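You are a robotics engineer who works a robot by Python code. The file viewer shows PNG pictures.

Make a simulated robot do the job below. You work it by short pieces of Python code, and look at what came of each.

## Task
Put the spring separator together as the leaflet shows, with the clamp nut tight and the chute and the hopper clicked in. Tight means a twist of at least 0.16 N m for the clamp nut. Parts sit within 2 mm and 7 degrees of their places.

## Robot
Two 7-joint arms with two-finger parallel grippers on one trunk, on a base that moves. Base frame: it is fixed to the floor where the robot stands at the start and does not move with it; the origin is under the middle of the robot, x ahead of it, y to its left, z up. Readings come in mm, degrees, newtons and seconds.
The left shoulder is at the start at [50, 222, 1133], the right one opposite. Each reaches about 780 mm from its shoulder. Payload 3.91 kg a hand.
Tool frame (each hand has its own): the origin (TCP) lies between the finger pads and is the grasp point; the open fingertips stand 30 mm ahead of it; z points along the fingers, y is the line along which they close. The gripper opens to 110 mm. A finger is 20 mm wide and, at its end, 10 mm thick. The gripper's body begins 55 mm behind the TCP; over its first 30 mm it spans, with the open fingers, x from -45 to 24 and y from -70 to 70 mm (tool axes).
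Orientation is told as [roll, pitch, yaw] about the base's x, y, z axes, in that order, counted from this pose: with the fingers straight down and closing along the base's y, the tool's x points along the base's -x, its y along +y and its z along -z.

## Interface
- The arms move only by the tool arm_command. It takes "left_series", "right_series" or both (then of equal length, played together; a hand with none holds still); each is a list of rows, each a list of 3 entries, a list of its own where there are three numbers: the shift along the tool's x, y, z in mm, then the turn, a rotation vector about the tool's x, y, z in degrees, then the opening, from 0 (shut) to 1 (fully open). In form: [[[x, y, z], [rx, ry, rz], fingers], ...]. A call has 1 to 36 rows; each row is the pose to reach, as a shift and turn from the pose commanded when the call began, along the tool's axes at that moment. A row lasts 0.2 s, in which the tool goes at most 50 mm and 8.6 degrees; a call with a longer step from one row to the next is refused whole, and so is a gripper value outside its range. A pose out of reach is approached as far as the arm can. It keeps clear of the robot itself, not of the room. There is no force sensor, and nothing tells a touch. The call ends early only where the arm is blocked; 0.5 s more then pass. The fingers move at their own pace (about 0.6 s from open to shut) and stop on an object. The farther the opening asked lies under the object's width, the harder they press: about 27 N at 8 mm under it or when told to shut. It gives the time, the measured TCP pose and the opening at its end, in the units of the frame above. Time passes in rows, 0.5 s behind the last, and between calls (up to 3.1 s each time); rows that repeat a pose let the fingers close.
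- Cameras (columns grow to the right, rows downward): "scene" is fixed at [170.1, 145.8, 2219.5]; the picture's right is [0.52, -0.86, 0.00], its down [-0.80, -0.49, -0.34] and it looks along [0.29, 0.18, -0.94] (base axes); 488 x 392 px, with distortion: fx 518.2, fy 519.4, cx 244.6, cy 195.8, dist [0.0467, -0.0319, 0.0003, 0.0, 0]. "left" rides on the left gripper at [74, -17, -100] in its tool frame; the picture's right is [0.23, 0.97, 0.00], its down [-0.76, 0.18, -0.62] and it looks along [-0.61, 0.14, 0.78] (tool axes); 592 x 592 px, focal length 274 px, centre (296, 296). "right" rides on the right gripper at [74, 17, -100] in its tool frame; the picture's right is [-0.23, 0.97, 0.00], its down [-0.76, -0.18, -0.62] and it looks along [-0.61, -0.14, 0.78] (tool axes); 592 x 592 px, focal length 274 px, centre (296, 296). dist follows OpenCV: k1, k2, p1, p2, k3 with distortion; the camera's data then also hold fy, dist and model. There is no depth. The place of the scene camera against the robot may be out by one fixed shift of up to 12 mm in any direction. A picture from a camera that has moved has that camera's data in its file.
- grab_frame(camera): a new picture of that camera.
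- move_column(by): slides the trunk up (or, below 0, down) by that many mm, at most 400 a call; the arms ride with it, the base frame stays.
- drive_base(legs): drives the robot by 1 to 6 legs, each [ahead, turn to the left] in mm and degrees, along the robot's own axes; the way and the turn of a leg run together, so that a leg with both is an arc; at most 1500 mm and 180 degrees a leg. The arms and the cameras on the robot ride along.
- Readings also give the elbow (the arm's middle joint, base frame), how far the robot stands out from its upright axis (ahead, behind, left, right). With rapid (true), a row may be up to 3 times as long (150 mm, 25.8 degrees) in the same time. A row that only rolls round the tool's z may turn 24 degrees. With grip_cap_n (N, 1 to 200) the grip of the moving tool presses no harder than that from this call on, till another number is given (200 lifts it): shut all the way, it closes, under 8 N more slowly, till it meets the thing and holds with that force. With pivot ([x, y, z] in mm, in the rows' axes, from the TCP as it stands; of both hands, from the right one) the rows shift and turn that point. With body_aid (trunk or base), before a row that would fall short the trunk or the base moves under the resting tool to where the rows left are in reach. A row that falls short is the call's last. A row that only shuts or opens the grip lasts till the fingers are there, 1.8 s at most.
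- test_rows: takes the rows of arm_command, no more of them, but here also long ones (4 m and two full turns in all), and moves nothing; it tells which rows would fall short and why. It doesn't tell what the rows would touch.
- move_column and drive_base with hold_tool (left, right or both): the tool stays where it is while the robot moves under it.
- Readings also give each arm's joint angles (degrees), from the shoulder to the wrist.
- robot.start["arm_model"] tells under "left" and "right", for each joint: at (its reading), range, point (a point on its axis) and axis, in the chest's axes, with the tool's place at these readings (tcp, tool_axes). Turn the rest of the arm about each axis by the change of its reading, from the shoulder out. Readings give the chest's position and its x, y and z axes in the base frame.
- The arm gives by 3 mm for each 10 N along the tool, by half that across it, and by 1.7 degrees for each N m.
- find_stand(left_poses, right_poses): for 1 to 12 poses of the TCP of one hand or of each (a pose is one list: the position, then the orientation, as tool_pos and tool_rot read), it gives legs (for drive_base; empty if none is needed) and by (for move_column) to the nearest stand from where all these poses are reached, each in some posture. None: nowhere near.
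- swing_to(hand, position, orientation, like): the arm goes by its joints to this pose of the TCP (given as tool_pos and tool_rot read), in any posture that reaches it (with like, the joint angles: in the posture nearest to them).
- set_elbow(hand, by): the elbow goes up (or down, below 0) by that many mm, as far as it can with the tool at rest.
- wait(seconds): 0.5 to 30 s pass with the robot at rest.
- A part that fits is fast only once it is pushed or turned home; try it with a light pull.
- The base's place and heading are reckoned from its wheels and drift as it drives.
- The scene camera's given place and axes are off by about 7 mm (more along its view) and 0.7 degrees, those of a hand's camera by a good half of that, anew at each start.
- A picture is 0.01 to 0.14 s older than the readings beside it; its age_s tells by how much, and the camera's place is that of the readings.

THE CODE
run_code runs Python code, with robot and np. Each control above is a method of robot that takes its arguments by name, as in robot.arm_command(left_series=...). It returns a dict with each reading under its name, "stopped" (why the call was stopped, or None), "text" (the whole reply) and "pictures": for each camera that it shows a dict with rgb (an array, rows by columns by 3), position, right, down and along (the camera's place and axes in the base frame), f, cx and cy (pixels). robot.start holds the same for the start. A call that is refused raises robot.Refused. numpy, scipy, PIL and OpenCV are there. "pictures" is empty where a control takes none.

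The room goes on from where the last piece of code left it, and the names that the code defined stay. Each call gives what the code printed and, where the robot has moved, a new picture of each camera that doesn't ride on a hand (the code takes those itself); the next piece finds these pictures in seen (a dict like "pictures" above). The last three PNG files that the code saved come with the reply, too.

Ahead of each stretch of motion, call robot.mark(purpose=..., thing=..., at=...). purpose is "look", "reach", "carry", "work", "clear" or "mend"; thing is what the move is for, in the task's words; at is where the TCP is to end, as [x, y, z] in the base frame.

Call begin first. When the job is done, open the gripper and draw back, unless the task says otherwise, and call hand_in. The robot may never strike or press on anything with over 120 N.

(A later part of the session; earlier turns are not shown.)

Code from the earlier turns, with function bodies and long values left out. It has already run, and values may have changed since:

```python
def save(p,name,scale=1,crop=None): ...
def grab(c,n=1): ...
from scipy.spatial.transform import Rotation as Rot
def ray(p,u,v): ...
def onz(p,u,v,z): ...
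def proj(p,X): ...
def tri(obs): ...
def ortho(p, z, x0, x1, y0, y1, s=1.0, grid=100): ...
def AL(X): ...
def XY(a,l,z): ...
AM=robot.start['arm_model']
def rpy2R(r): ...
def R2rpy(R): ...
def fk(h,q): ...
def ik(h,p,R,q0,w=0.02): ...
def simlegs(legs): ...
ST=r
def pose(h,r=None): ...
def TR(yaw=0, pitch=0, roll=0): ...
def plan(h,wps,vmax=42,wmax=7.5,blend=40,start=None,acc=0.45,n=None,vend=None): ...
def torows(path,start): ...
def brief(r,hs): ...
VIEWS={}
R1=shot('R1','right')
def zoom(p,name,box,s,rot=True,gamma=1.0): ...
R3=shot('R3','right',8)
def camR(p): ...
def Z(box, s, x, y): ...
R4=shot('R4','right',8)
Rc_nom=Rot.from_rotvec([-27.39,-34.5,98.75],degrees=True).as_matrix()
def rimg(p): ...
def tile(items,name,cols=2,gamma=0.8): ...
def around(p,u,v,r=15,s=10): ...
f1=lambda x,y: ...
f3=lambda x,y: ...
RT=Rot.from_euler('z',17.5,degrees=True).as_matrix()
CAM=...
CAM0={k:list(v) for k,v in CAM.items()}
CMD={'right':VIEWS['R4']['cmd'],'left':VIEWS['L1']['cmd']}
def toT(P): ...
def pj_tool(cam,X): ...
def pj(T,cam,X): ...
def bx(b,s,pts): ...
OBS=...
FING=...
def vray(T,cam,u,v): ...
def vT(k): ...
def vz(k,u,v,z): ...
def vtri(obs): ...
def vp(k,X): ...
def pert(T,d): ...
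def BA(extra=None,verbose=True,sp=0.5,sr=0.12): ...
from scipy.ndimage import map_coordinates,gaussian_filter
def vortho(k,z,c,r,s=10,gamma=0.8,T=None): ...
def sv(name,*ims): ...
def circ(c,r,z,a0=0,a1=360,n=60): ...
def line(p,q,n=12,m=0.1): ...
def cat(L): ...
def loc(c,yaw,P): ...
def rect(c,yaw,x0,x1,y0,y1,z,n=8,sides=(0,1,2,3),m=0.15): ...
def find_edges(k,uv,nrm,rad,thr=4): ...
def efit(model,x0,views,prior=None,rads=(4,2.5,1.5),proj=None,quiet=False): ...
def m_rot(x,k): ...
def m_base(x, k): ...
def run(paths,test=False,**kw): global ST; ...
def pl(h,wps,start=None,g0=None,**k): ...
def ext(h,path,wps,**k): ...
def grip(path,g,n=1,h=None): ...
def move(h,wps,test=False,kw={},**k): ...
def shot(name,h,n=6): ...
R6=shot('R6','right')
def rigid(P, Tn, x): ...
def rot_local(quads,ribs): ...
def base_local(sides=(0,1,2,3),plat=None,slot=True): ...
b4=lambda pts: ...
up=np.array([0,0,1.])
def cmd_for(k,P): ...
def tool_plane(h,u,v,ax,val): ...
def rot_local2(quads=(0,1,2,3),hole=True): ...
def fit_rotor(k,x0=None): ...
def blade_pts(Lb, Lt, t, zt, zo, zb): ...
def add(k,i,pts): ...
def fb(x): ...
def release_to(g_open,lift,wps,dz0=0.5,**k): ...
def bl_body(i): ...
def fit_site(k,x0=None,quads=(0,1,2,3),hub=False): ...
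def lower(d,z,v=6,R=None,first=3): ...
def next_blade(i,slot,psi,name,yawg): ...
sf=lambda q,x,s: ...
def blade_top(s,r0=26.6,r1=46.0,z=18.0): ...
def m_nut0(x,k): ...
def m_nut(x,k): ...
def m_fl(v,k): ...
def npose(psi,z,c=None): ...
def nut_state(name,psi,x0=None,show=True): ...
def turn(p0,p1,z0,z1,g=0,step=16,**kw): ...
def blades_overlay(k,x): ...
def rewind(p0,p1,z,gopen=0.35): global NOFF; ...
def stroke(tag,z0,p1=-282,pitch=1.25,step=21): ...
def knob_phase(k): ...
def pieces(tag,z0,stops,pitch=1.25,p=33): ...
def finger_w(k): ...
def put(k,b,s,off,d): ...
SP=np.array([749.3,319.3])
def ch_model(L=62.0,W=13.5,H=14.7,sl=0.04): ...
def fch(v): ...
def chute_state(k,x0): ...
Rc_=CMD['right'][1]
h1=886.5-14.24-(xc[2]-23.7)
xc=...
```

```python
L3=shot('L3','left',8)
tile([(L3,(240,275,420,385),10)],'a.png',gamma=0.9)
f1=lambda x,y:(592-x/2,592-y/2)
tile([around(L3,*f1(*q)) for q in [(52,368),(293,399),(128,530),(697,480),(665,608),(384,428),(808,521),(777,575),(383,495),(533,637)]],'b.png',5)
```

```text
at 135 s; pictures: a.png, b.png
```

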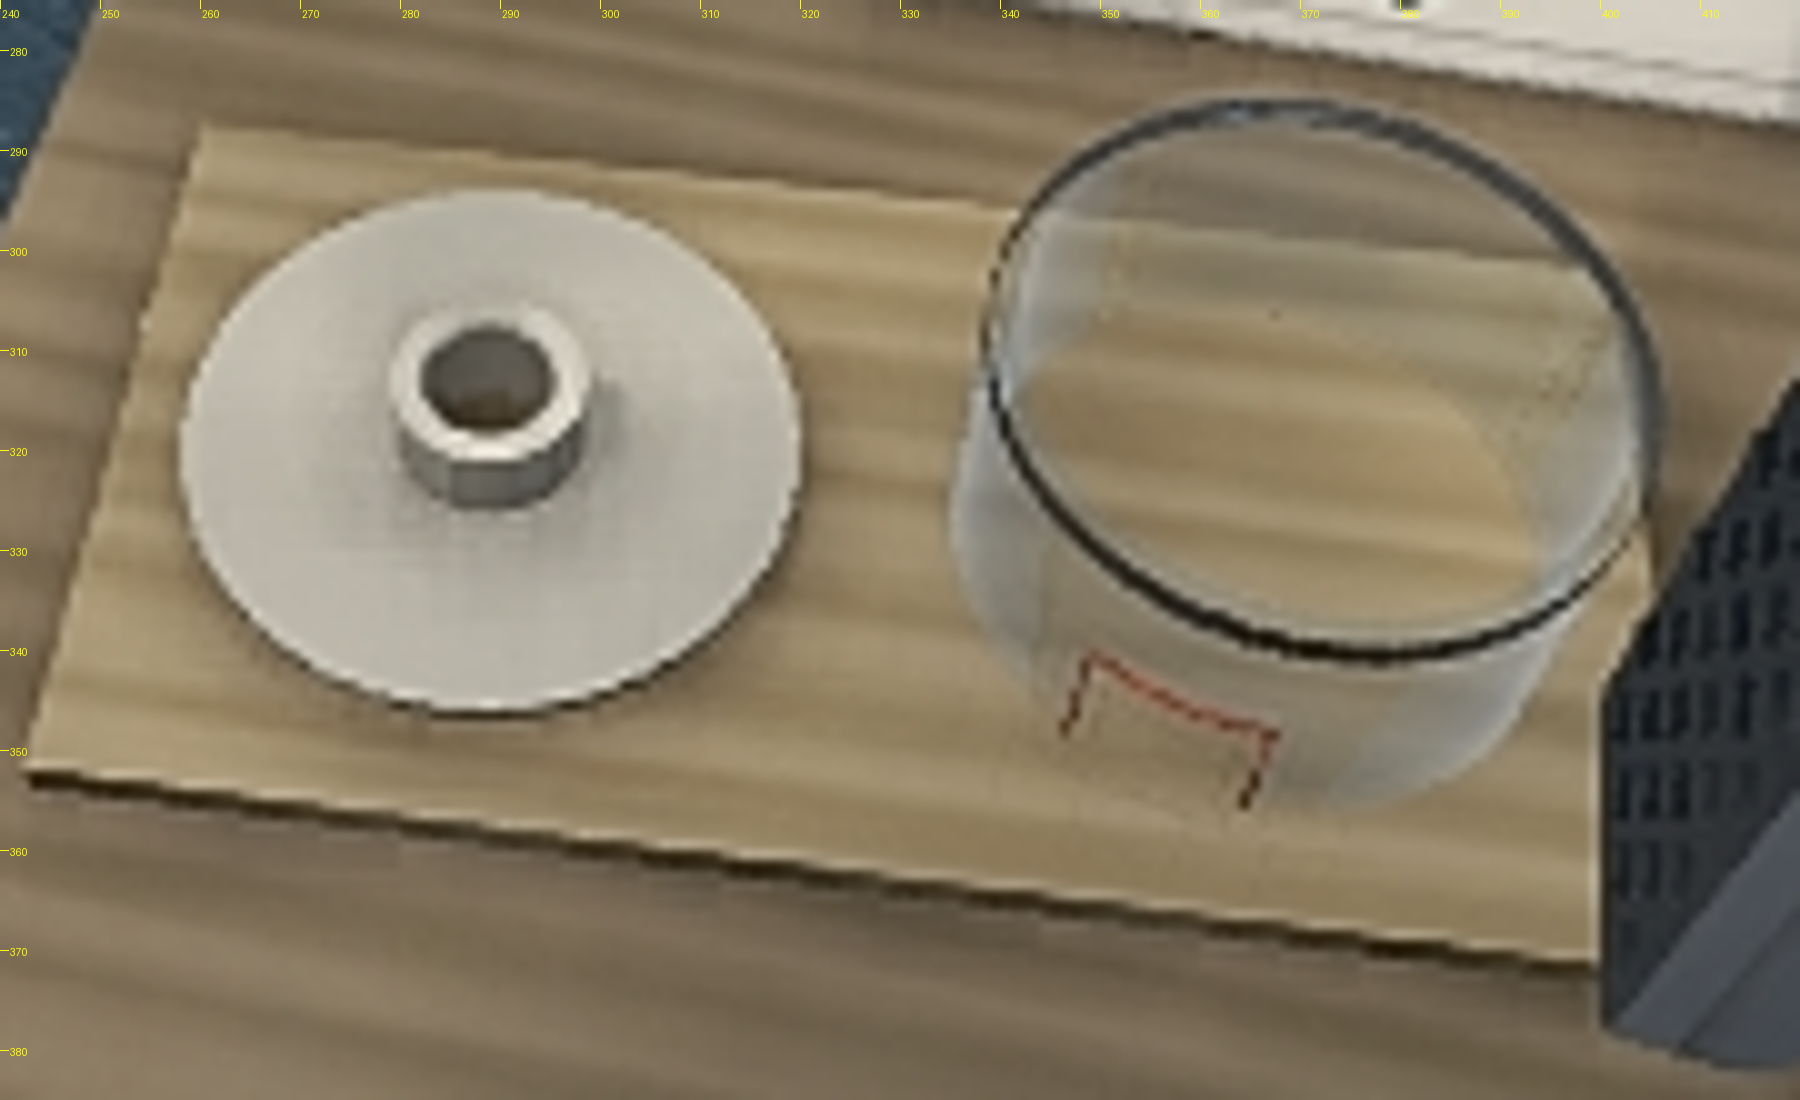

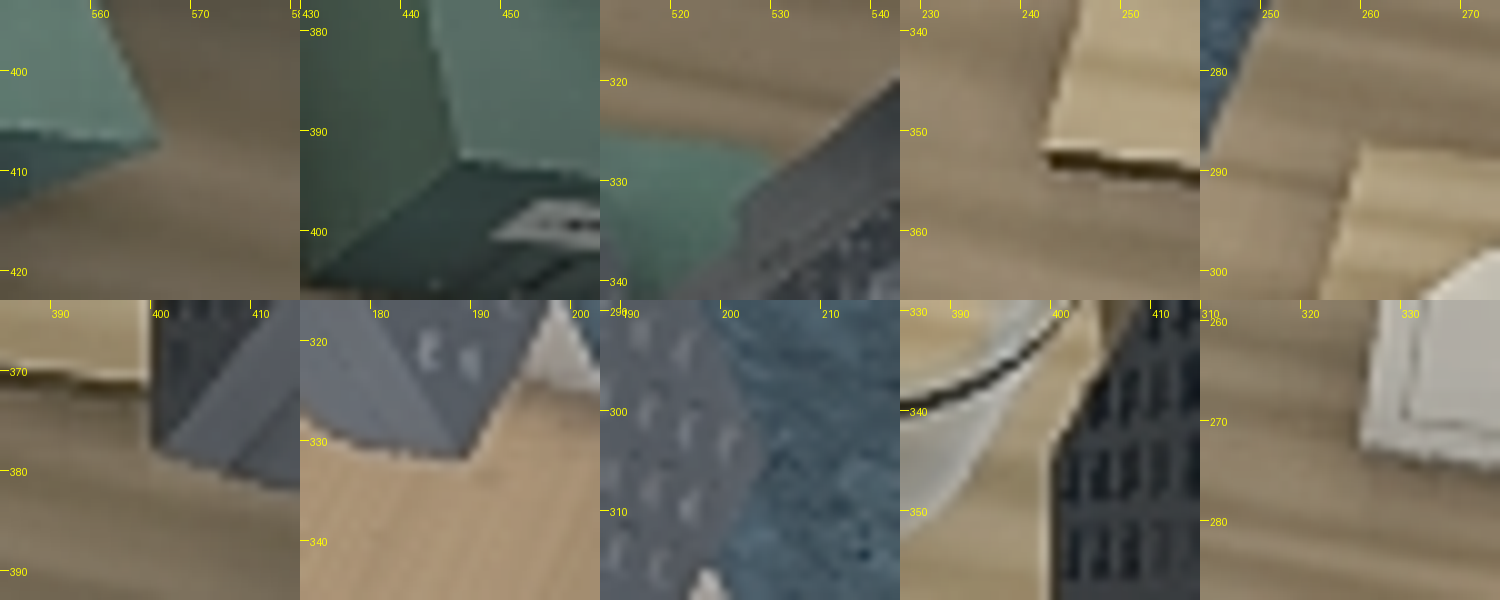

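```python
CAM0['left'][1]=np.diag([1,-1,1.])@Rc_nom@np.diag([-1,1,1.]);CAM['left']=tuple(CAM0['left'])
print(Rot.from_matrix(CAM0['left'][1]).as_rotvec(degrees=True))
P_,R_,_=fk('left',ST['left_joint angles']);print(AL(np.array(ST['chest axes']).T@P_+ST['chest position']),AL(pose('left')[0]),AL(CMD['left'][0]),ST['left_tool_rot'],ST['left_joint angles'])
CMD['left']=((CMD['left'][0]+pose('left')[0]+np.array(ST['chest axes']).T@P_+ST['chest position'])/3,CMD['left'][1])
VIEWS['L3']['cmd']=CMD['left'];VIEWS['L3']['sig']=2
OBS['L3']=dict(bFR=(567.0,407.3),bFL=(446.0,393.0),leafBL=(325.8,272.5),leafBLin=(330.5,269.5))
OBS['R3'].update(leafBL=(3.3,328.5),leafBLin=(9.3,321.5))
FING['left']=[(109.9,-1,1,400.2,378.0),(109.9,-1,-1,400.0,344.0),(109.9,1,1,189.8,332.2),(109.9,1,-1,204.5,304.0)]
BA(verbose=False)
print('window',[vz('L3',*q,809.5) for q in [(346.4,348.6),(364.4,355.7)]])
def m_drum(x,k):
    if k=='L3': return cat([circ(x[:2],x[2],x[3],n=70),circ(x[:2],x[2],809.5,95,150,12),circ(x[:2],x[2],809.5,215,260,12)])
    if k=='R3': return cat([circ(x[:2],x[2],x[3],-140,-10,40),circ(x[:2],x[2],809.5,-150,-70,25)])
    if k=='R6': return cat([circ(x[:2],x[2],x[3],-150,-40,40),circ(x[:2],x[2],809.5,-170,-70,25)])
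for z in (865,875,885): print(z,vz('L3',371.5,312.5,z))
```

```text
[-32.48 -25.78  73.78]
[ 582.56  576.65 1148.94] [ 582.49  576.42 1150.1 ] [ 580.44  575.91 1148.6 ] [-0.1, 0.0, 15.3] [2.1, 127.8, 17.6, 113.8, 132.1, -90.2, 29.2]
cost 35.9 camR [-1.08 -3.46 -0.4   0.1   0.07 -0.02] sd [0.45 0.28 0.67 0.1  0.14 0.07] camL [-3.02 -0.99  1.28  0.17  0.17 -0.21] fg [-0.4  -0.03  0.63]
R1 [-0.2  -0.03  0.34 -0.16 -0.01 -0.05]
R3 [-0.48  0.02 -0.77  0.06  0.12  0.04]
R4 [ 0.13  0.19  0.38  0.01 -0.05 -0.09]
R8 [-0.14  0.11 -0.03  0.01  0.02  0.04]
R6 [ 0.46 -0.25  0.09  0.07 -0.08 -0.01]
R20 [ 0.08 -0.05  0.31  0.03  0.01 -0.01]
R5 [ 0.73 -0.42  0.96 -0.01 -0.05  0.08]
R18g [-0.2   0.31 -2.11 -0.01  0.13 -0.01]
L3 [ 0.04  0.03 -0.31  0.04  0.13  0.1 ]
window [array([750.08, 517.07, 809.5 ]), array([742.51, 485.23, 809.5 ])]
865 [796.08 486.43 865.  ]
875 [788.62 488.37 875.  ]
885 [781.15 490.32 885.  ]
at 135 s; pictures: none, as the robot has not moved
```

```python
xd=efit(m_drum,[796,487,53,866],['L3','R3','R6'],prior=[4,4,3,6],rads=(7,4,2.5))
tile([(L3,(320,275,420,375),8,[(vp('L3',m_drum(xd,'L3')[0]),'red')]),(R3,(0,320,150,540),4,[(vp('R3',m_drum(xd,'R3')[0]),'red')])],'a.png')
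tile([(R6,(0,440,180,592),6,[(vp('R6',m_drum(xd,'R6')[0]),'red')])],'b.png')
w=np.mean([vz('L3',*q,809.5) for q in [(346.4,348.6),(364.4,355.7)]],0);print('window dir',np.degrees(np.arctan2(w[1]-xd[1],w[0]-xd[0])))
CH_R=np.array(ST['chest axes']).T;CH_p=np.array(ST['chest position'])
def ikw(h,P,R,q0,w=0.05): return ik(h,CH_R.T@(P-CH_p),CH_R.T@R,np.array(q0,float),w)
for seed in (ST['left_joint angles'],[88,10,92,70,90,-86,0]):
  for t,ps in [((796,540,880),-90),((849,487,880),-90),((790,630,850),0),((750,372,930),0),((750,319,960),0)]:
    q,e=ikw('left',XY(*t),TR(ps),seed);print(t,ps,q.round(0),round(e,1),AL(CH_R@fk('left',q)[2][3]+CH_p).round(0))
```

```text
fit [795.67 486.46  54.85 867.19] sd [0.11 0.14 0.11 0.19] med px 0.94 n 166
window dir 163.43577413647515
(796, 540, 880) -90 [-64. 145.  31.  80. 124. -52. -65.] 18.7 [ 546.  636. 1231.]
(849, 487, 880) -90 [-64. 145.  37.  82. 120. -48. -59.] 66.9 [ 546.  635. 1232.]
(790, 630, 850) 0 [-64. 145.  16.  73. 139. -46.   6.] 16.6 [ 544.  640. 1228.]
(750, 372, 930) 0 [-64. 145.  53. 100. 108. -59.  56.] 46.6 [ 546.  632. 1237.]
(750, 319, 960) 0 [-64. 145.  60. 102. 108. -60.  61.] 70.6 [ 546.  631. 1239.]
(796, 540, 880) -90 [105. -19. 132.  73.  62.  61.  51.] 0.2 [ 585.  391. 1200.]
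(849, 487, 880) -90 [ 96. -19. 122.  52.  66.  71.  65.] 0.2 [ 591.  390. 1157.]
(790, 630, 850) 0 [ 97.  -8. 124.  66.  69.  64. 131.] 0.3 [ 603.  446. 1162.]
(750, 372, 930) 0 [ 78. -21. 145.   4. 162. -97.  25.] 214.1 [ 577.  377. 1062.]
(750, 319, 960) 0 [  81.  -21.  145.    4.  162. -100.   22.] 235.7 [ 581.  377. 1079.]
at 135 s; pictures: a.png, b.png
```

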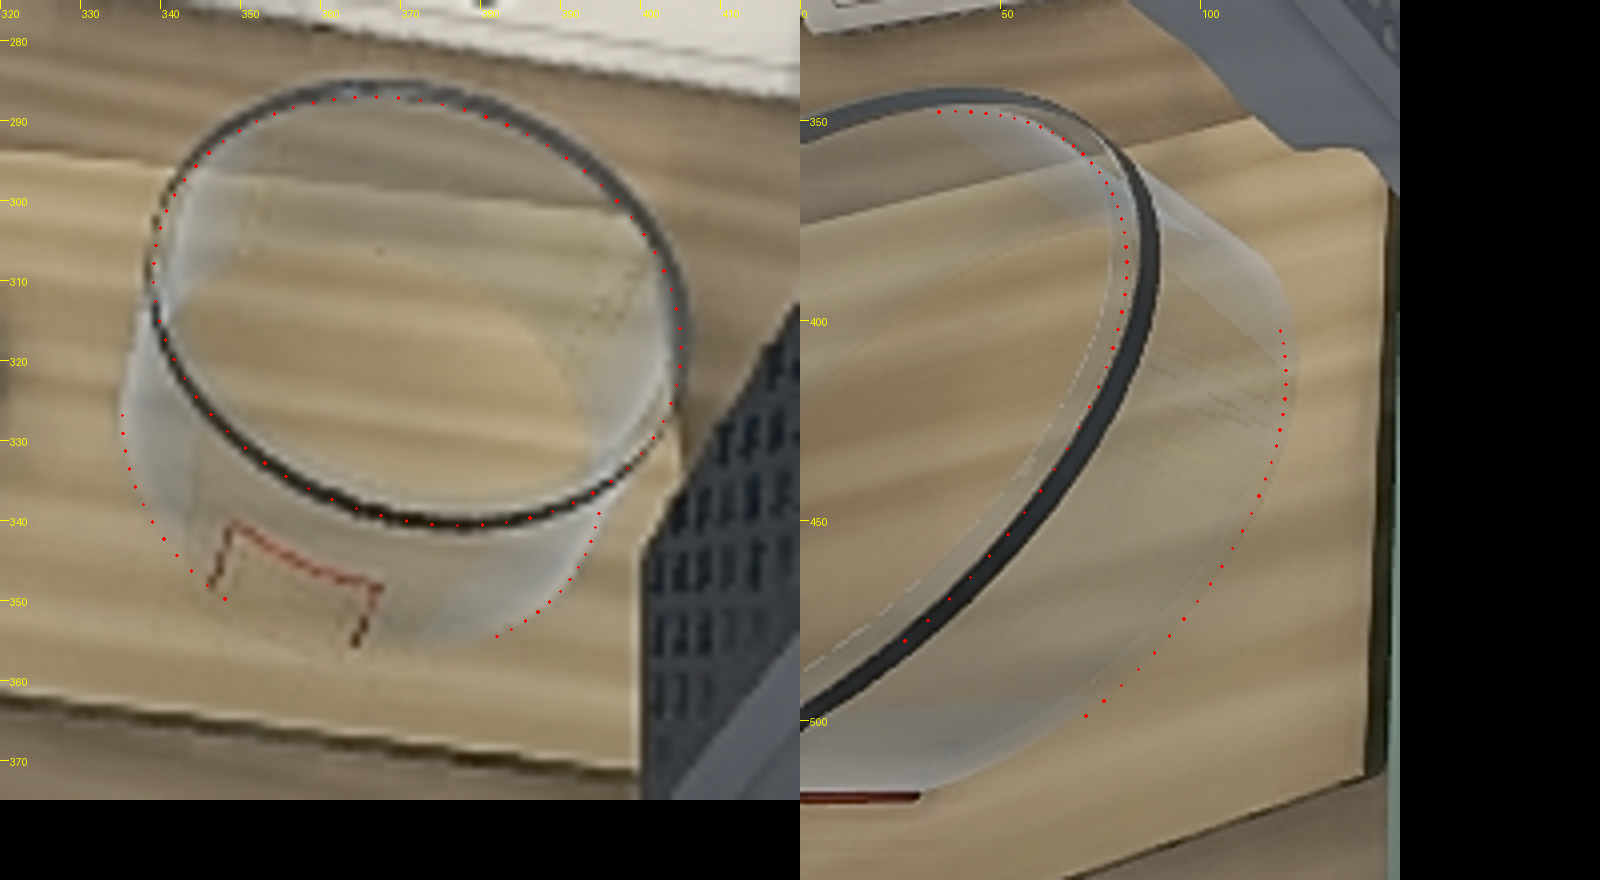

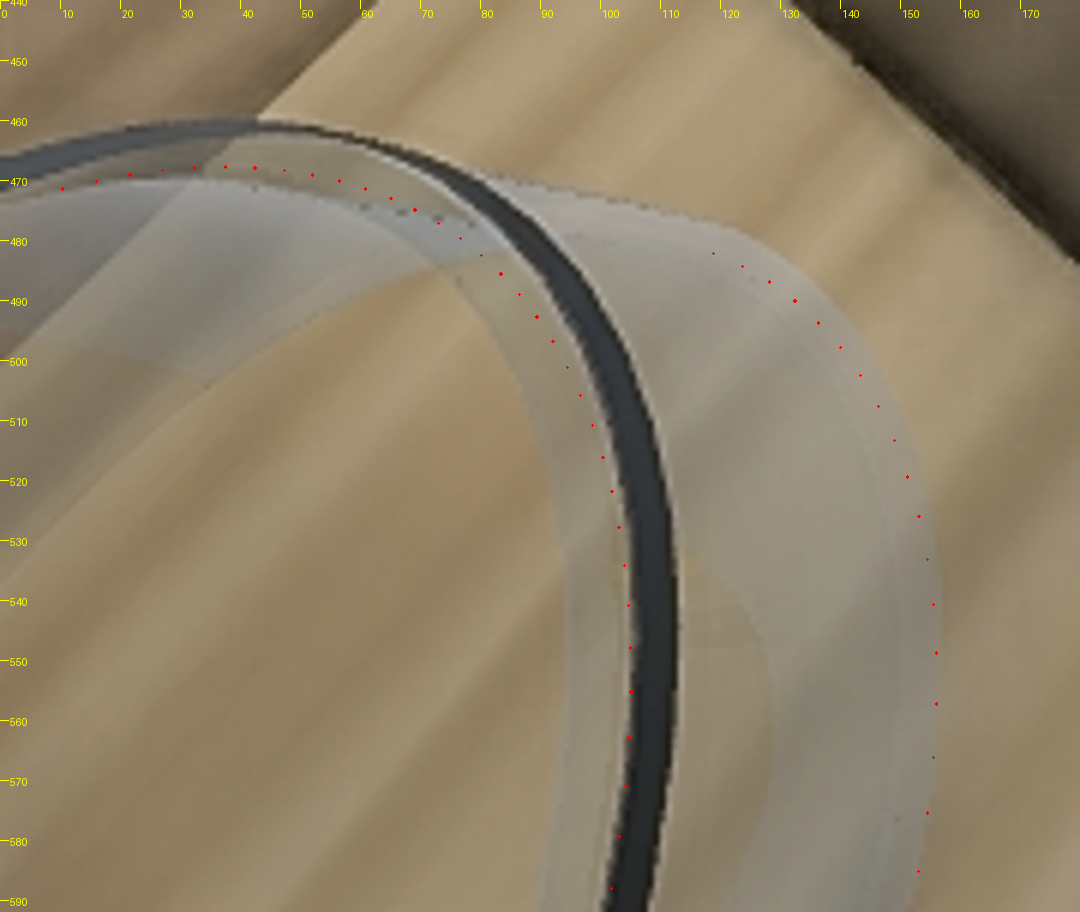

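```python
def m_hop(x,k):
    if k=='R1': return circ(x[:2],x[2],x[3],-120,60,30)
    return circ(x[:2],x[2],x[3],-170,-20,30)
print(vtri([('R1',502,254.3),('R4',448,244)]))
c0=vtri([('R1',502,254.3),('R4',448,244)])[0]
xh=efit(m_hop,[c0[0],c0[1],27,c0[2]],['R1','R4'],prior=[4,4,3,4],rads=(5,3,2))
tile([(R1,(470,235,550,285),10,[(vp('R1',m_hop(xh,'R1')[0]),'red')]),(R4,(405,215,560,300),6,[(vp('R4',m_hop(xh,'R4')[0]),'red')])],'a.png')
for z in (790,800,850): print(z,vz('R1',528,257,z),vz('R4',480,238,z))
```

```text
(array([ 796.57, -184.6 ,  852.7 ]), array([0.45, 0.45]))
fit [ 798.95 -186.41   26.13  850.98] sd [0.82 2.   0.47 1.63] med px 0.14 n 57
790 [ 820.77 -319.68  790.  ] [ 807.27 -313.62  790.  ]
800 [ 813.73 -305.01  800.  ] [ 803.62 -298.09  800.  ]
850 [ 778.54 -231.68  850.  ] [ 785.37 -220.46  850.  ]
at 135 s; pictures: a.png
```

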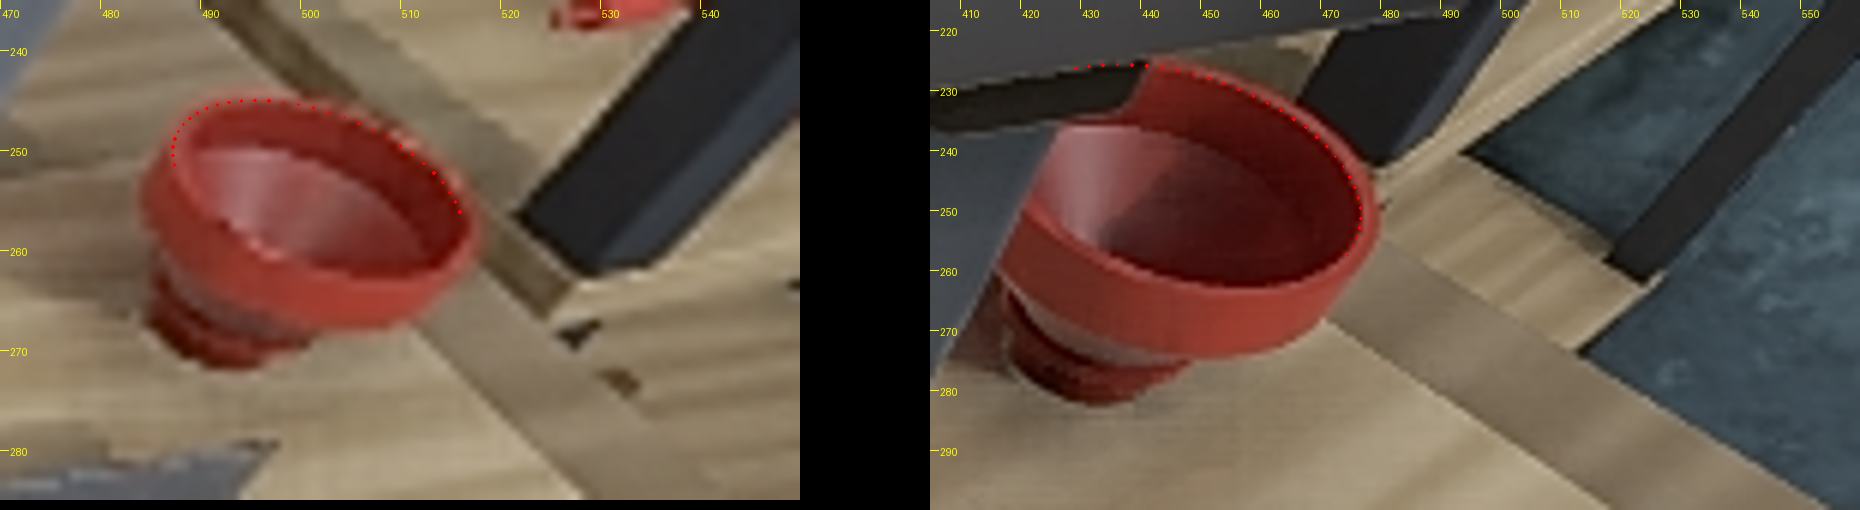

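```python
DC=np.array([797,485.5]);al=119;gp=DC+53.3*np.array([np.cos(np.radians(al)),np.sin(np.radians(al))]);print(gp)
fp=loc(SP,al+110,[53.3,0,0])[:2];print(fp)
move('left',[(XY(*gp,935),TR(29),0.3),(XY(*gp,875),None,0.3),(XY(*gp,1020),None,0),(XY(*fp,1020),TR(139),0),(XY(*fp,925),None,0)],test=True,vmax=48,wmax=8.4,blend=5)
rng=np.random.default_rng(0);q_now=np.array(ST['left_joint angles']);rg=np.array(AM['left']['range']);sols=[]
for i in range(60):
    q,e=ikw('left',XY(*gp,935),TR(29),rng.uniform(rg[:,0],rg[:,1]),w=0.01)
    if e<0.5: sols.append(q)
sols.sort(key=lambda q:np.abs(q-q_now).max())
for q in sols[:25]: print(q.round(0),round(np.abs(q-q_now).max()),AL(CH_R@fk('left',q)[2][3]+CH_p).round(0))
```

```text
[771.16 532.12]
[714.33 279.07]
27 rows left hand would fall short: row 18, 19, 20, 21, 22, 23, 24, 25, 26, 27 (row 18: joint 1, 2 at its end (1 is at the shoulder); short by 4.0 mm and 1.0 degrees; the last pose is in reach with the trunk moved by -150.0 mm; with body_aid the robot looks for a place from which the rows are in reach)
[-58. 145.  33.  83. 125. -61.  56.] 60 [ 535.  636. 1255.]
[-64. 139.  45.  83. 114. -68.  61.] 66 [ 532.  658. 1227.]
[-64. 139.  45.  83. 114. -68.  61.] 66 [ 532.  658. 1227.]
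[  65.   43.  -53.   83.   69. -106.   62.] 85 [ 527.  667. 1051.]
[  59.   39.  -41.   83.   60. -112.   59.] 89 [ 528.  650. 1024.]
[  58.   38.  -40.   83.   59. -113.   58.] 90 [ 528.  648. 1022.]
[  58.   38.  -40.   83.   59. -113.   58.] 90 [ 528.  648. 1022.]
[  58.   38.  -40.   83.   59. -113.   58.] 90 [ 528.  648. 1022.]
[  58.   38.  -40.   83.   59. -113.   58.] 90 [ 528.  648. 1022.]
[  58.   38.  -40.   83.   59. -113.   58.] 90 [ 528.  648. 1022.]
[  58.   38.  -40.   83.   59. -113.   58.] 90 [ 528.  648. 1022.]
[  58.   38.  -40.   83.   59. -113.   58.] 90 [ 528.  648. 1022.]
[  58.   38.  -40.   83.   59. -113.   58.] 90 [ 528.  648. 1022.]
[ 83.  49. -82.  83.  85. -92.  65.] 100 [ 526.  685. 1115.]
[ 93.  49. -97.  83.  93. -85.  65.] 115 [ 527.  685. 1147.]
[  97.   48. -102.   83.   95.  -83.   65.] 120 [ 528.  684. 1157.]
[ 101.   47. -110.   83.   99.  -80.   64.] 127 [ 528.  681. 1172.]
[ 107.   45. -119.   83.  104.  -75.   63.] 137 [ 530.  674. 1193.]
[ 110.   44. -124.   83.  107.  -73.   63.] 142 [ 530.  670. 1204.]
[118. -20. 139.  83.  54.  60. 170.] 150 [ 562.  384. 1258.]
[118. -20. 139.  83.  54.  60. 170.] 150 [ 562.  384. 1258.]
[118. -21. 138.  83.  55.  61. 169.] 151 [ 563.  381. 1255.]
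[117. -21. 137.  83.  56.  61. 169.] 151 [ 563.  379. 1254.]
[117. -21. 137.  83.  56.  61. 169.] 151 [ 563.  379. 1254.]
[117. -21. 137.  83.  56.  61. 169.] 151 [ 563.  379. 1254.]
at 135 s; pictures: scene
```

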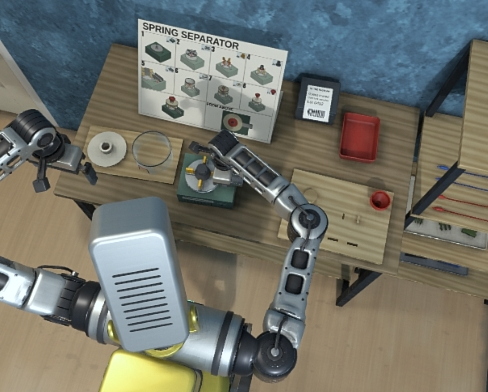

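```python
al=-151;gp=DC+53.3*np.array([np.cos(np.radians(al)),np.sin(np.radians(al))]);fp=loc(SP,al+110,[53.3,0,0])[:2]
q1,e=ikw('left',XY(*gp,945),TR(-61),[88,45,-88,85,88,-88,-25]);print(q1,e)
for t in np.linspace(0,1,11):
    P_,R_,pts=fk('left',q_now+(q1-q_now)*t);print(round(t,1),AL(CH_R@P_+CH_p).round(0),(RT.T@CH_R@R_[:,2]).round(2),AL(CH_R@pts[3]+CH_p).round(0))
q=q1
for t,ps in [((*gp,875),-61),((*gp,1000),-61),((*fp,1000),49),((*fp,925),49),((790,630,850),0),((750,319,960),0)]:
    q,e=ikw('left',XY(*t),TR(ps),q);print(np.round(t),ps,q.round(0),round(e,1))
```

```text
[ 88.63  43.2  -88.37  89.95  88.96 -90.67 -12.22] 0.015164841569499798
0.0 [ 583.  577. 1149.] [-0.  0. -1.] [ 329.  713. 1325.]
0.1 [ 587.  620. 1135.] [ 0.05 -0.1  -0.99] [ 309.  741. 1286.]
0.2 [ 593.  650. 1109.] [ 0.09 -0.2  -0.98] [ 302.  761. 1243.]
0.3 [ 604.  664. 1074.] [ 0.1  -0.28 -0.95] [ 308.  774. 1198.]
0.4 [ 620.  659. 1036.] [ 0.08 -0.35 -0.93] [ 326.  779. 1158.]
0.5 [ 641.  638. 1002.] [ 0.05 -0.4  -0.92] [ 355.  777. 1124.]
0.6 [665. 606. 974.] [ 0.   -0.41 -0.91] [ 392.  766. 1101.]
0.7 [688. 566. 954.] [-0.04 -0.37 -0.93] [ 433.  749. 1090.]
0.8 [710. 525. 943.] [-0.07 -0.29 -0.95] [ 475.  725. 1092.]
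0.9 [730. 488. 940.] [-0.06 -0.17 -0.98] [ 514.  696. 1106.]
1.0 [750. 460. 945.] [ 0. -0. -1.] [ 546.  663. 1132.]
[750. 460. 875.] -61 [ 82.  42. -91.  88.  84. -83. -13.] 0.0
[ 750.  460. 1000.] -61 [ 94.  43. -86.  89.  93. -97. -12.] 0.0
[ 790.  284. 1000.] 49 [ 95.  10. -88.  62.  93. -95. 103.] 0.1
[790. 284. 925.] 49 [ 88.  10. -91.  63.  89. -88. 103.] 0.0
[790 630 850] 0 [ 81.  51. -94.  66.  89. -78.  17.] 0.1
[750 319 960] 0 [ 93.  22. -91.  81.  93. -90.  62.] 0.1
at 135 s; pictures: none, as the robot has not moved
```

```python
robot.mark(purpose='clear',thing='chute',at=XY(798,-185.5,920).tolist())
p0=XY(754.55,252.62,897.2)
path=[(p0,Rc_,0.4)]
path=ext('right',path,[(p0+25*up,None,0.4,25),(p0+70*up,None,0.45),(XY(796,-165,955),TR(-88),0.72),(XY(798,-185.5,920),None,0.72,25)],blend=30)
run({'right':path})
R40=shot('R40','right')
robot.mark(purpose='reach',thing='drum',at=XY(*gp,875).tolist())
tp=XY(*gp,935);r=robot.swing_to(hand='left',position=tp.tolist(),orientation=R2rpy(TR(-61)).tolist(),like=[float(v) for v in q1]);ST=r;print(r['text'])
CMD['left']=(tp,TR(-61))
L4=shot('L4','left');tile([(L4,(0,230,592,592),3)],'a.png',gamma=0.9);tile([(R40,(150,230,450,500),4)],'b.png')
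```

```text
right cmd [ 798.  -185.5  920. ] yaw -88.0 read-cmd [0.5  0.42 0.7 ] fk-cmd [0.83 0.61 0.54] rot [0.1 0.1 0. ] w 79.0 q [85.5, 44.1, -87.2, 45.6, -92.0, 87.7, -92.6]
16 rows t 138.4 stopped None chest z 1140.7
time_s: 142.0
left_tool_pos: [577.8, 664.4, 932.9]
left_tool_rot: [0.2, -0.1, -43.6]
left_gripper_width: 109.9
left_joint angles: [85.1, 43.0, -85.6, 89.5, 86.3, -91.0, -12.6]
left_elbow: [321.8, 796.1, 1120.4]
right_tool_pos: [817.2, 63.5, 920.6]
right_tool_rot: [-0.1, 0.1, -70.5]
right_gripper_width: 79.0
right_joint angles: [85.9, 44.2, -87.6, 45.6, -91.7, 87.7, -92.5]
right_elbow: [537.0, -0.8, 1123.5]
trunk travel left (down, up): [-380.0, 102.0]
robot x, y, heading: [162.8, 321.2, 15.6]
stands out: [622.0, 293.0, 475.0, 477.0]
chest position: [159.2, 324.2, 1140.1]
chest axes: [[0.9639, 0.2664, -0.0001], [-0.2664, 0.9639, 0.0], [0.0001, 0.0, 1.0]]
at 142 s; pictures: scene, a.png, b.png
```

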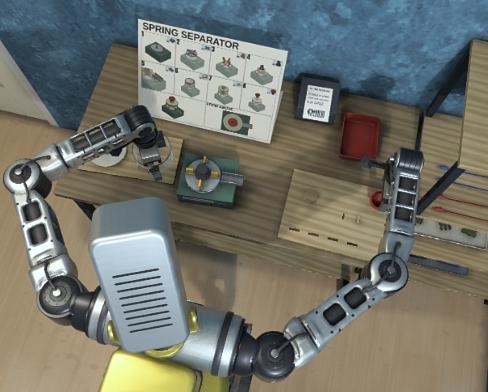

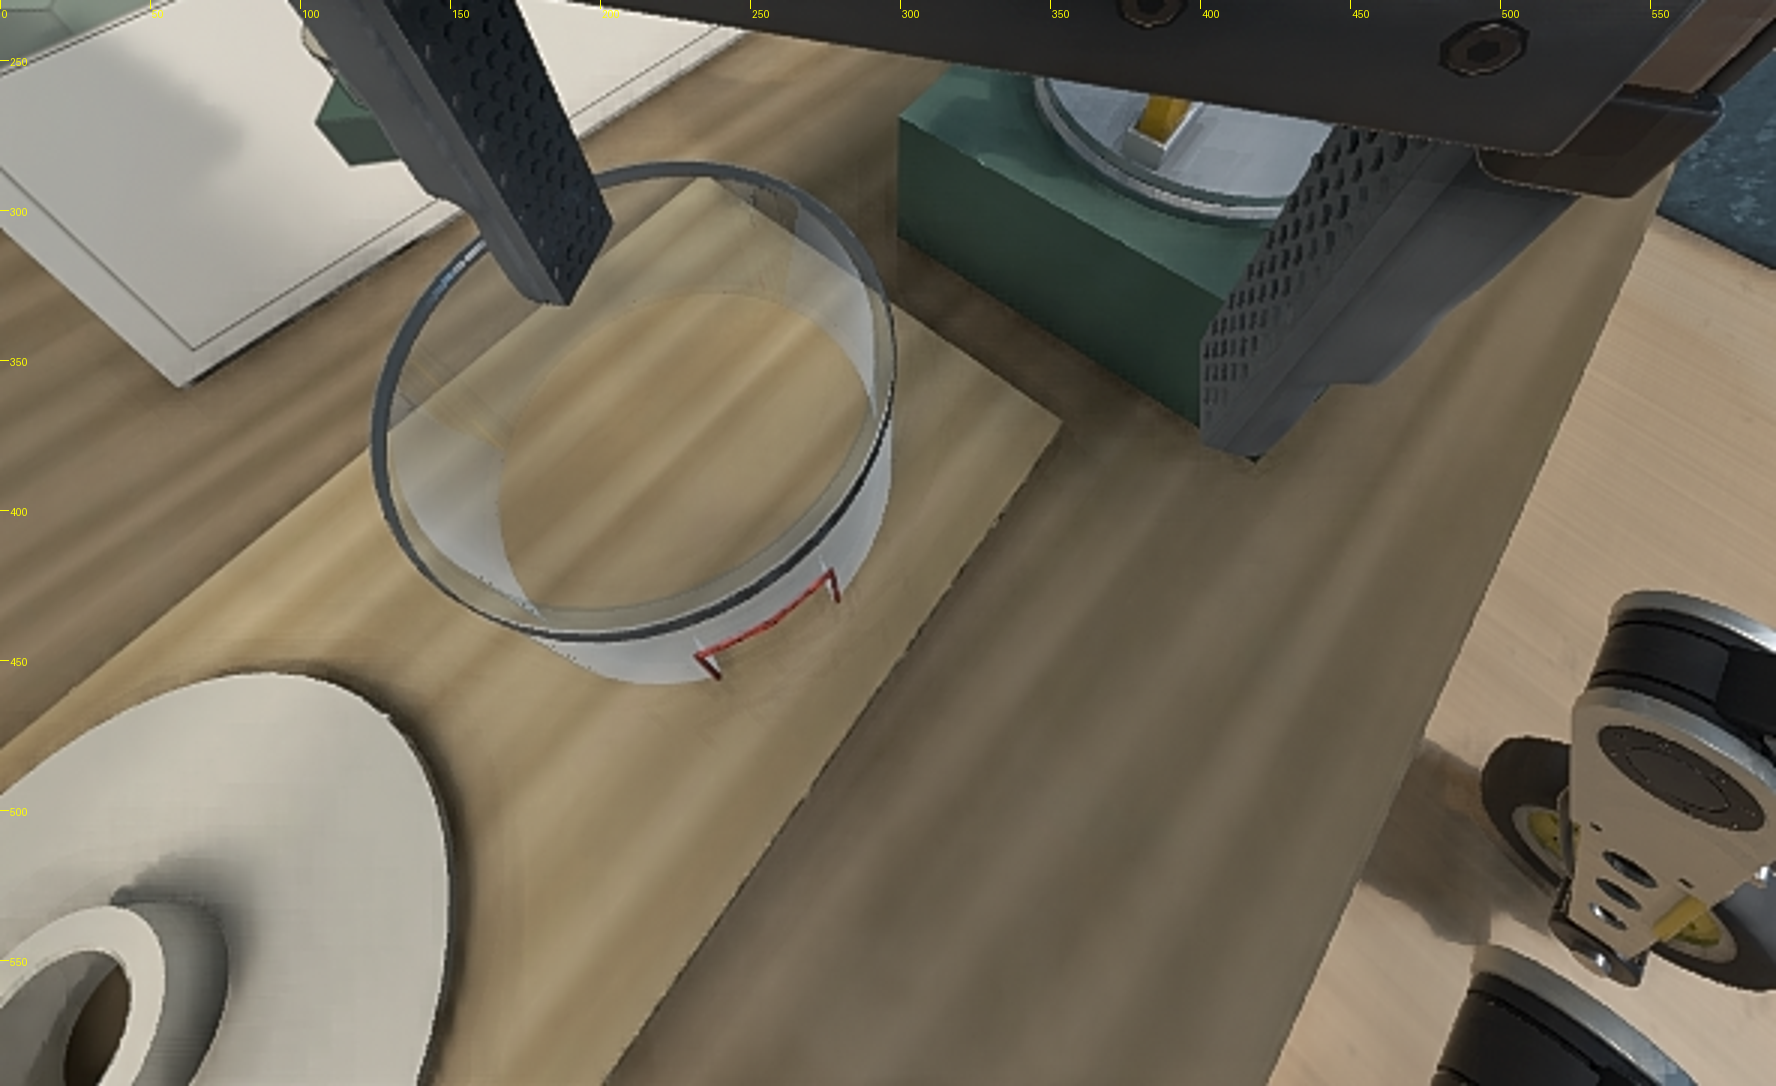

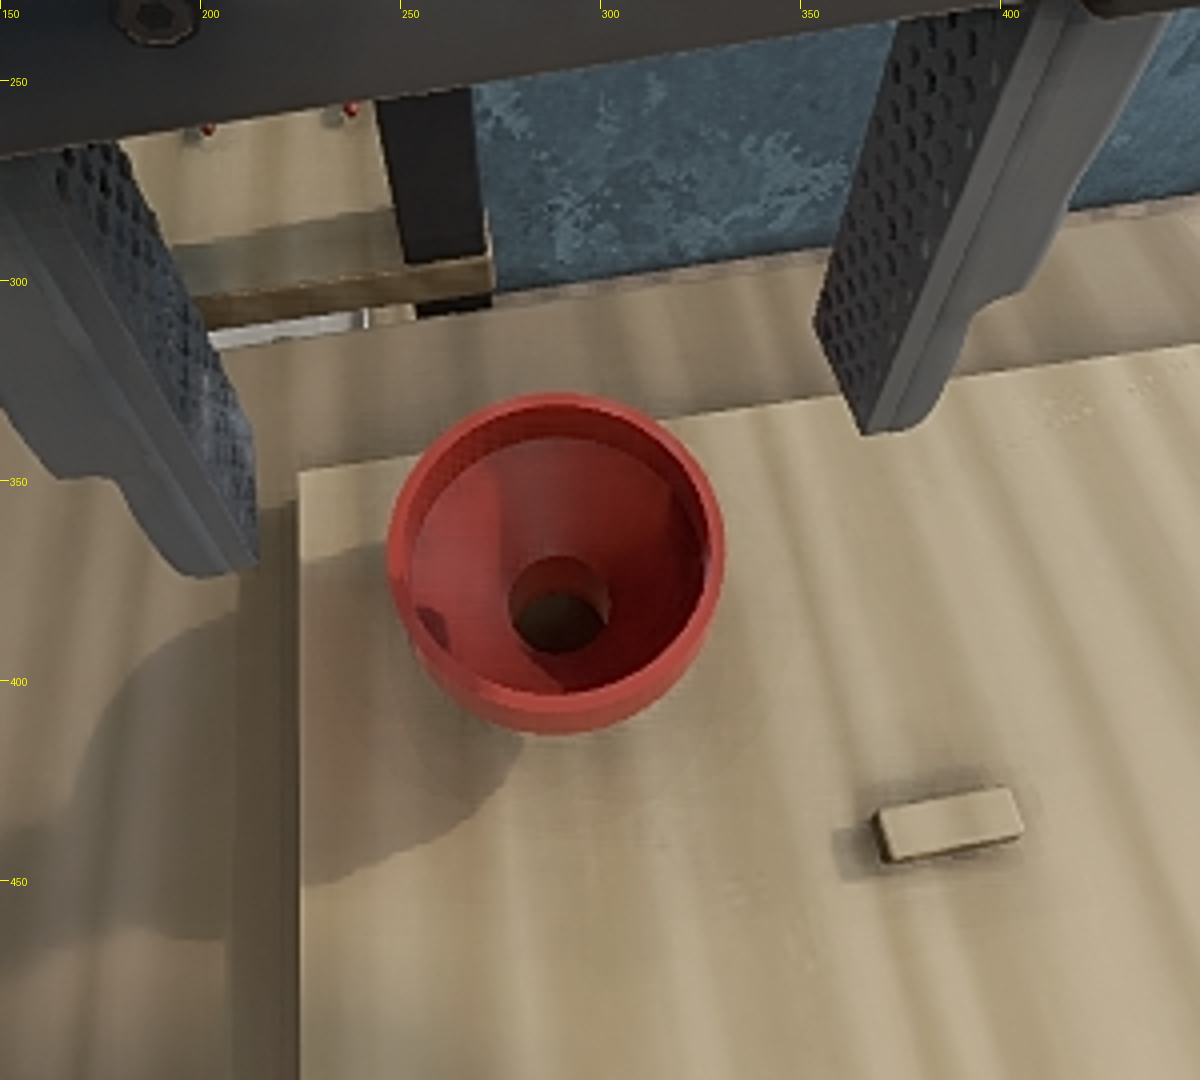

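```python
tile([around(L4,*q) for q in [(299.5,269.5),(353.5,370.5),(234,289),(60,358.5),(64.5,346.5),(417.5,384)]],'b.png',3)
tile([(L4,(220,405,295,465),12)],'c.png')
_fe=find_edges
def find_dark(k,uv,nrm,rad,thr=12):
    p=VIEWS[k]
    if 'gd' not in p: p['gd']=gaussian_filter(rimg(p).astype(float)[...,0],0.5)
    t=np.arange(-rad-5,rad+5.01,0.25);S=uv[:,None]+t[None,:,None]*nrm[:,None]-0.5
    I=map_coordinates(p['gd'],[S[...,1],S[...,0]],order=1,mode='nearest');out=[];ok=[]
    for row in I:
        m=np.abs(t)<=rad;i=np.where(m)[0][row[m].argmin()];lo=row[i];hi=min(row[:i].max(),row[i:].max());h=(lo+hi)/2
        a=i
        while a>0 and row[a]<h:a-=1
        b=i
        while b<len(t)-1 and row[b]<h:b+=1
        ta=t[a]+0.25*(row[a]-h)/max(row[a]-row[a+1],1e-6);tb=t[b]-0.25*(row[b]-h)/max(row[b]-row[b-1],1e-6)
        out.append((ta+tb)/2);ok.append(hi-lo>thr and 0<a and b<len(t)-1 and abs(out[-1])<rad+1)
    return uv+np.array(out)[:,None]*nrm,np.array(ok)&(uv>3).all(1)&(uv<589).all(1)
def dfit(*a,**k):
    global find_edges
    find_edges=find_dark
    try: return efit(*a,**k)
    finally: find_edges=_fe
OBS['L4']=dict(bBL=(299.6,269.4),lbFR=(353.7,370.6),lbBR=(234.3,288.9),leafBL=(60,358.7),leafBLin=(64.4,346.6));VIEWS['L4']['sig']=2.5
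BA(verbose=False)
def m_band(x,k): return circ(x[:2],x[2],x[3],*{'L4':(0,360,90),'L3':(0,360,60),'R3':(-140,0,40),'R6':(-150,-30,40)}[k])
xd=dfit(m_band,[797,485.5,55.5,867.5],['L4','L3','R3','R6'],prior=[4,4,3,6],rads=(8,4,2.5))
tile([(L4,(110,270,310,470),6,[(vp('L4',m_band(xd,'L4')[0]),'red'),(vp('L4',circ(xd,xd[2],809.5)[0]),'yellow'),(vp('L4',circ(xd,xd[2]-4,xd[3]+2)[0]),'cyan')])],'a.png')
```

```text
cost 36.6 camR [-1.18 -3.45 -0.4   0.11  0.11 -0.03] sd [0.43 0.28 0.66 0.1  0.13 0.07] camL [-3.07 -1.07  1.29  0.14  0.19 -0.23] fg [-0.4  -0.03  0.62]
R1 [-0.17 -0.01  0.31 -0.17 -0.01 -0.04]
R3 [-0.43  0.   -0.87  0.06  0.12  0.03]
R4 [ 0.12  0.18  0.35  0.01 -0.05 -0.09]
R8 [-0.15  0.07 -0.03  0.01  0.02  0.03]
R6 [ 0.48 -0.18  0.16  0.09 -0.08 -0.01]
R20 [ 0.08 -0.07  0.32  0.03  0.01 -0.01]
R5 [ 0.68 -0.43  0.93 -0.01 -0.04  0.08]
R18g [-0.21  0.31 -2.12 -0.02  0.13 -0.01]
L3 [ 0.14  0.05 -0.44  0.02  0.13  0.07]
L4 [-0.46 -0.02  0.45  0.04 -0.04  0.05]
fit [798.31 485.82  56.38 865.48] sd [0.06 0.03 0.02 0.1 ] med px 0.18 n 211
at 142 s; pictures: b.png, c.png, a.png
```

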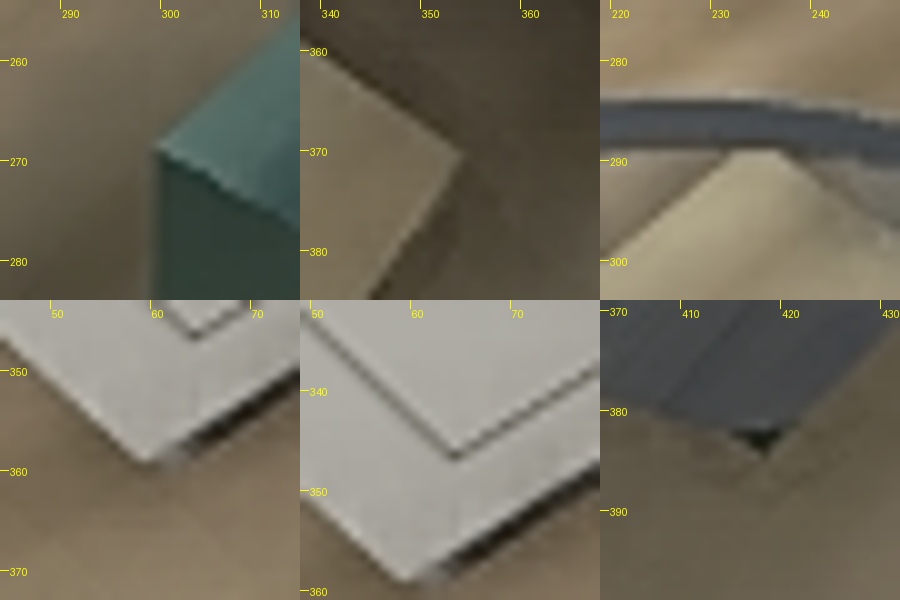

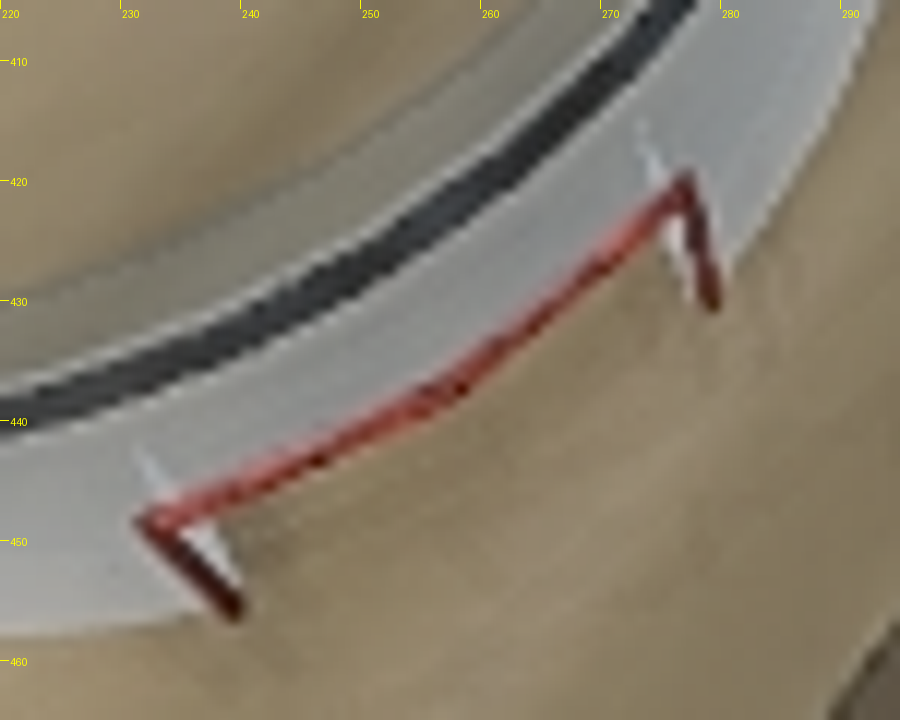

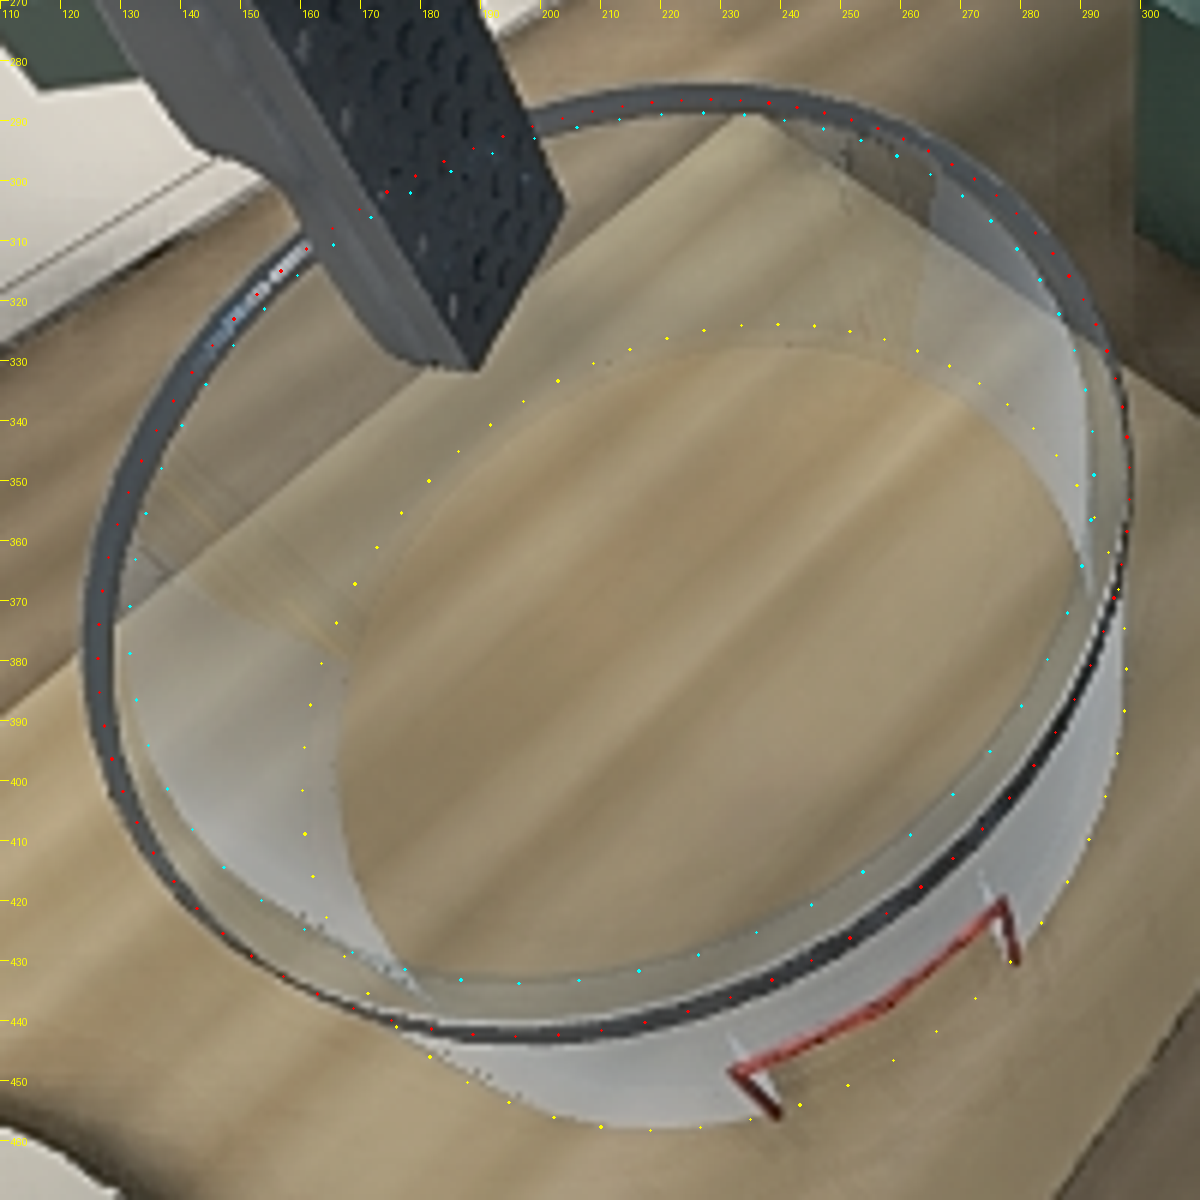

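```python
ws=np.array([vz('L4',*q,809.8) for q in [(239.3,456.2),(279.3,430.3)]])-[xd[0],xd[1],0];an=np.degrees(np.arctan2(ws[:,1],ws[:,0]));print(an,np.hypot(ws[:,0],ws[:,1]),np.linalg.norm(ws[0]-ws[1]))
wd=an.mean();al=wd+45;print('window',wd)
gp=loc(xd[:2],al,[53.9,0,0])[:2];psi_d=al-270;print(gp,psi_d)
g=cmd_for('L4',[*gp,873.5]);gd=g
robot.mark(purpose='reach',thing='drum',at=g.tolist())
path=pl('left',[(g+32*up,TR(psi_d),0.2,18),(g,None,0.18,12)])
run({'left':grip(path,0,2)})
L5=shot('L5','left');tile([(L5,(0,200,400,480),4)],'a.png',gamma=0.9)
```

```text
[ 147.03 -179.59] [56.9 56.9] 32.68319171772666
window -16.27541027829956
[845.58 511.73] -241.27541027829955
left cmd [846.04 511.75 873.05] yaw 118.7 read-cmd [ 0.58 -1.51 -0.95] fk-cmd [-0.64 -0.23 -0.31] rot [ 0.    0.   -0.02] w 4.5 q [79.1, 30.4, -83.1, 51.8, 81.8, -85.2, 141.8]
31 rows t 148.7 stopped None chest z 1137.5
at 149 s; pictures: scene, a.png
```

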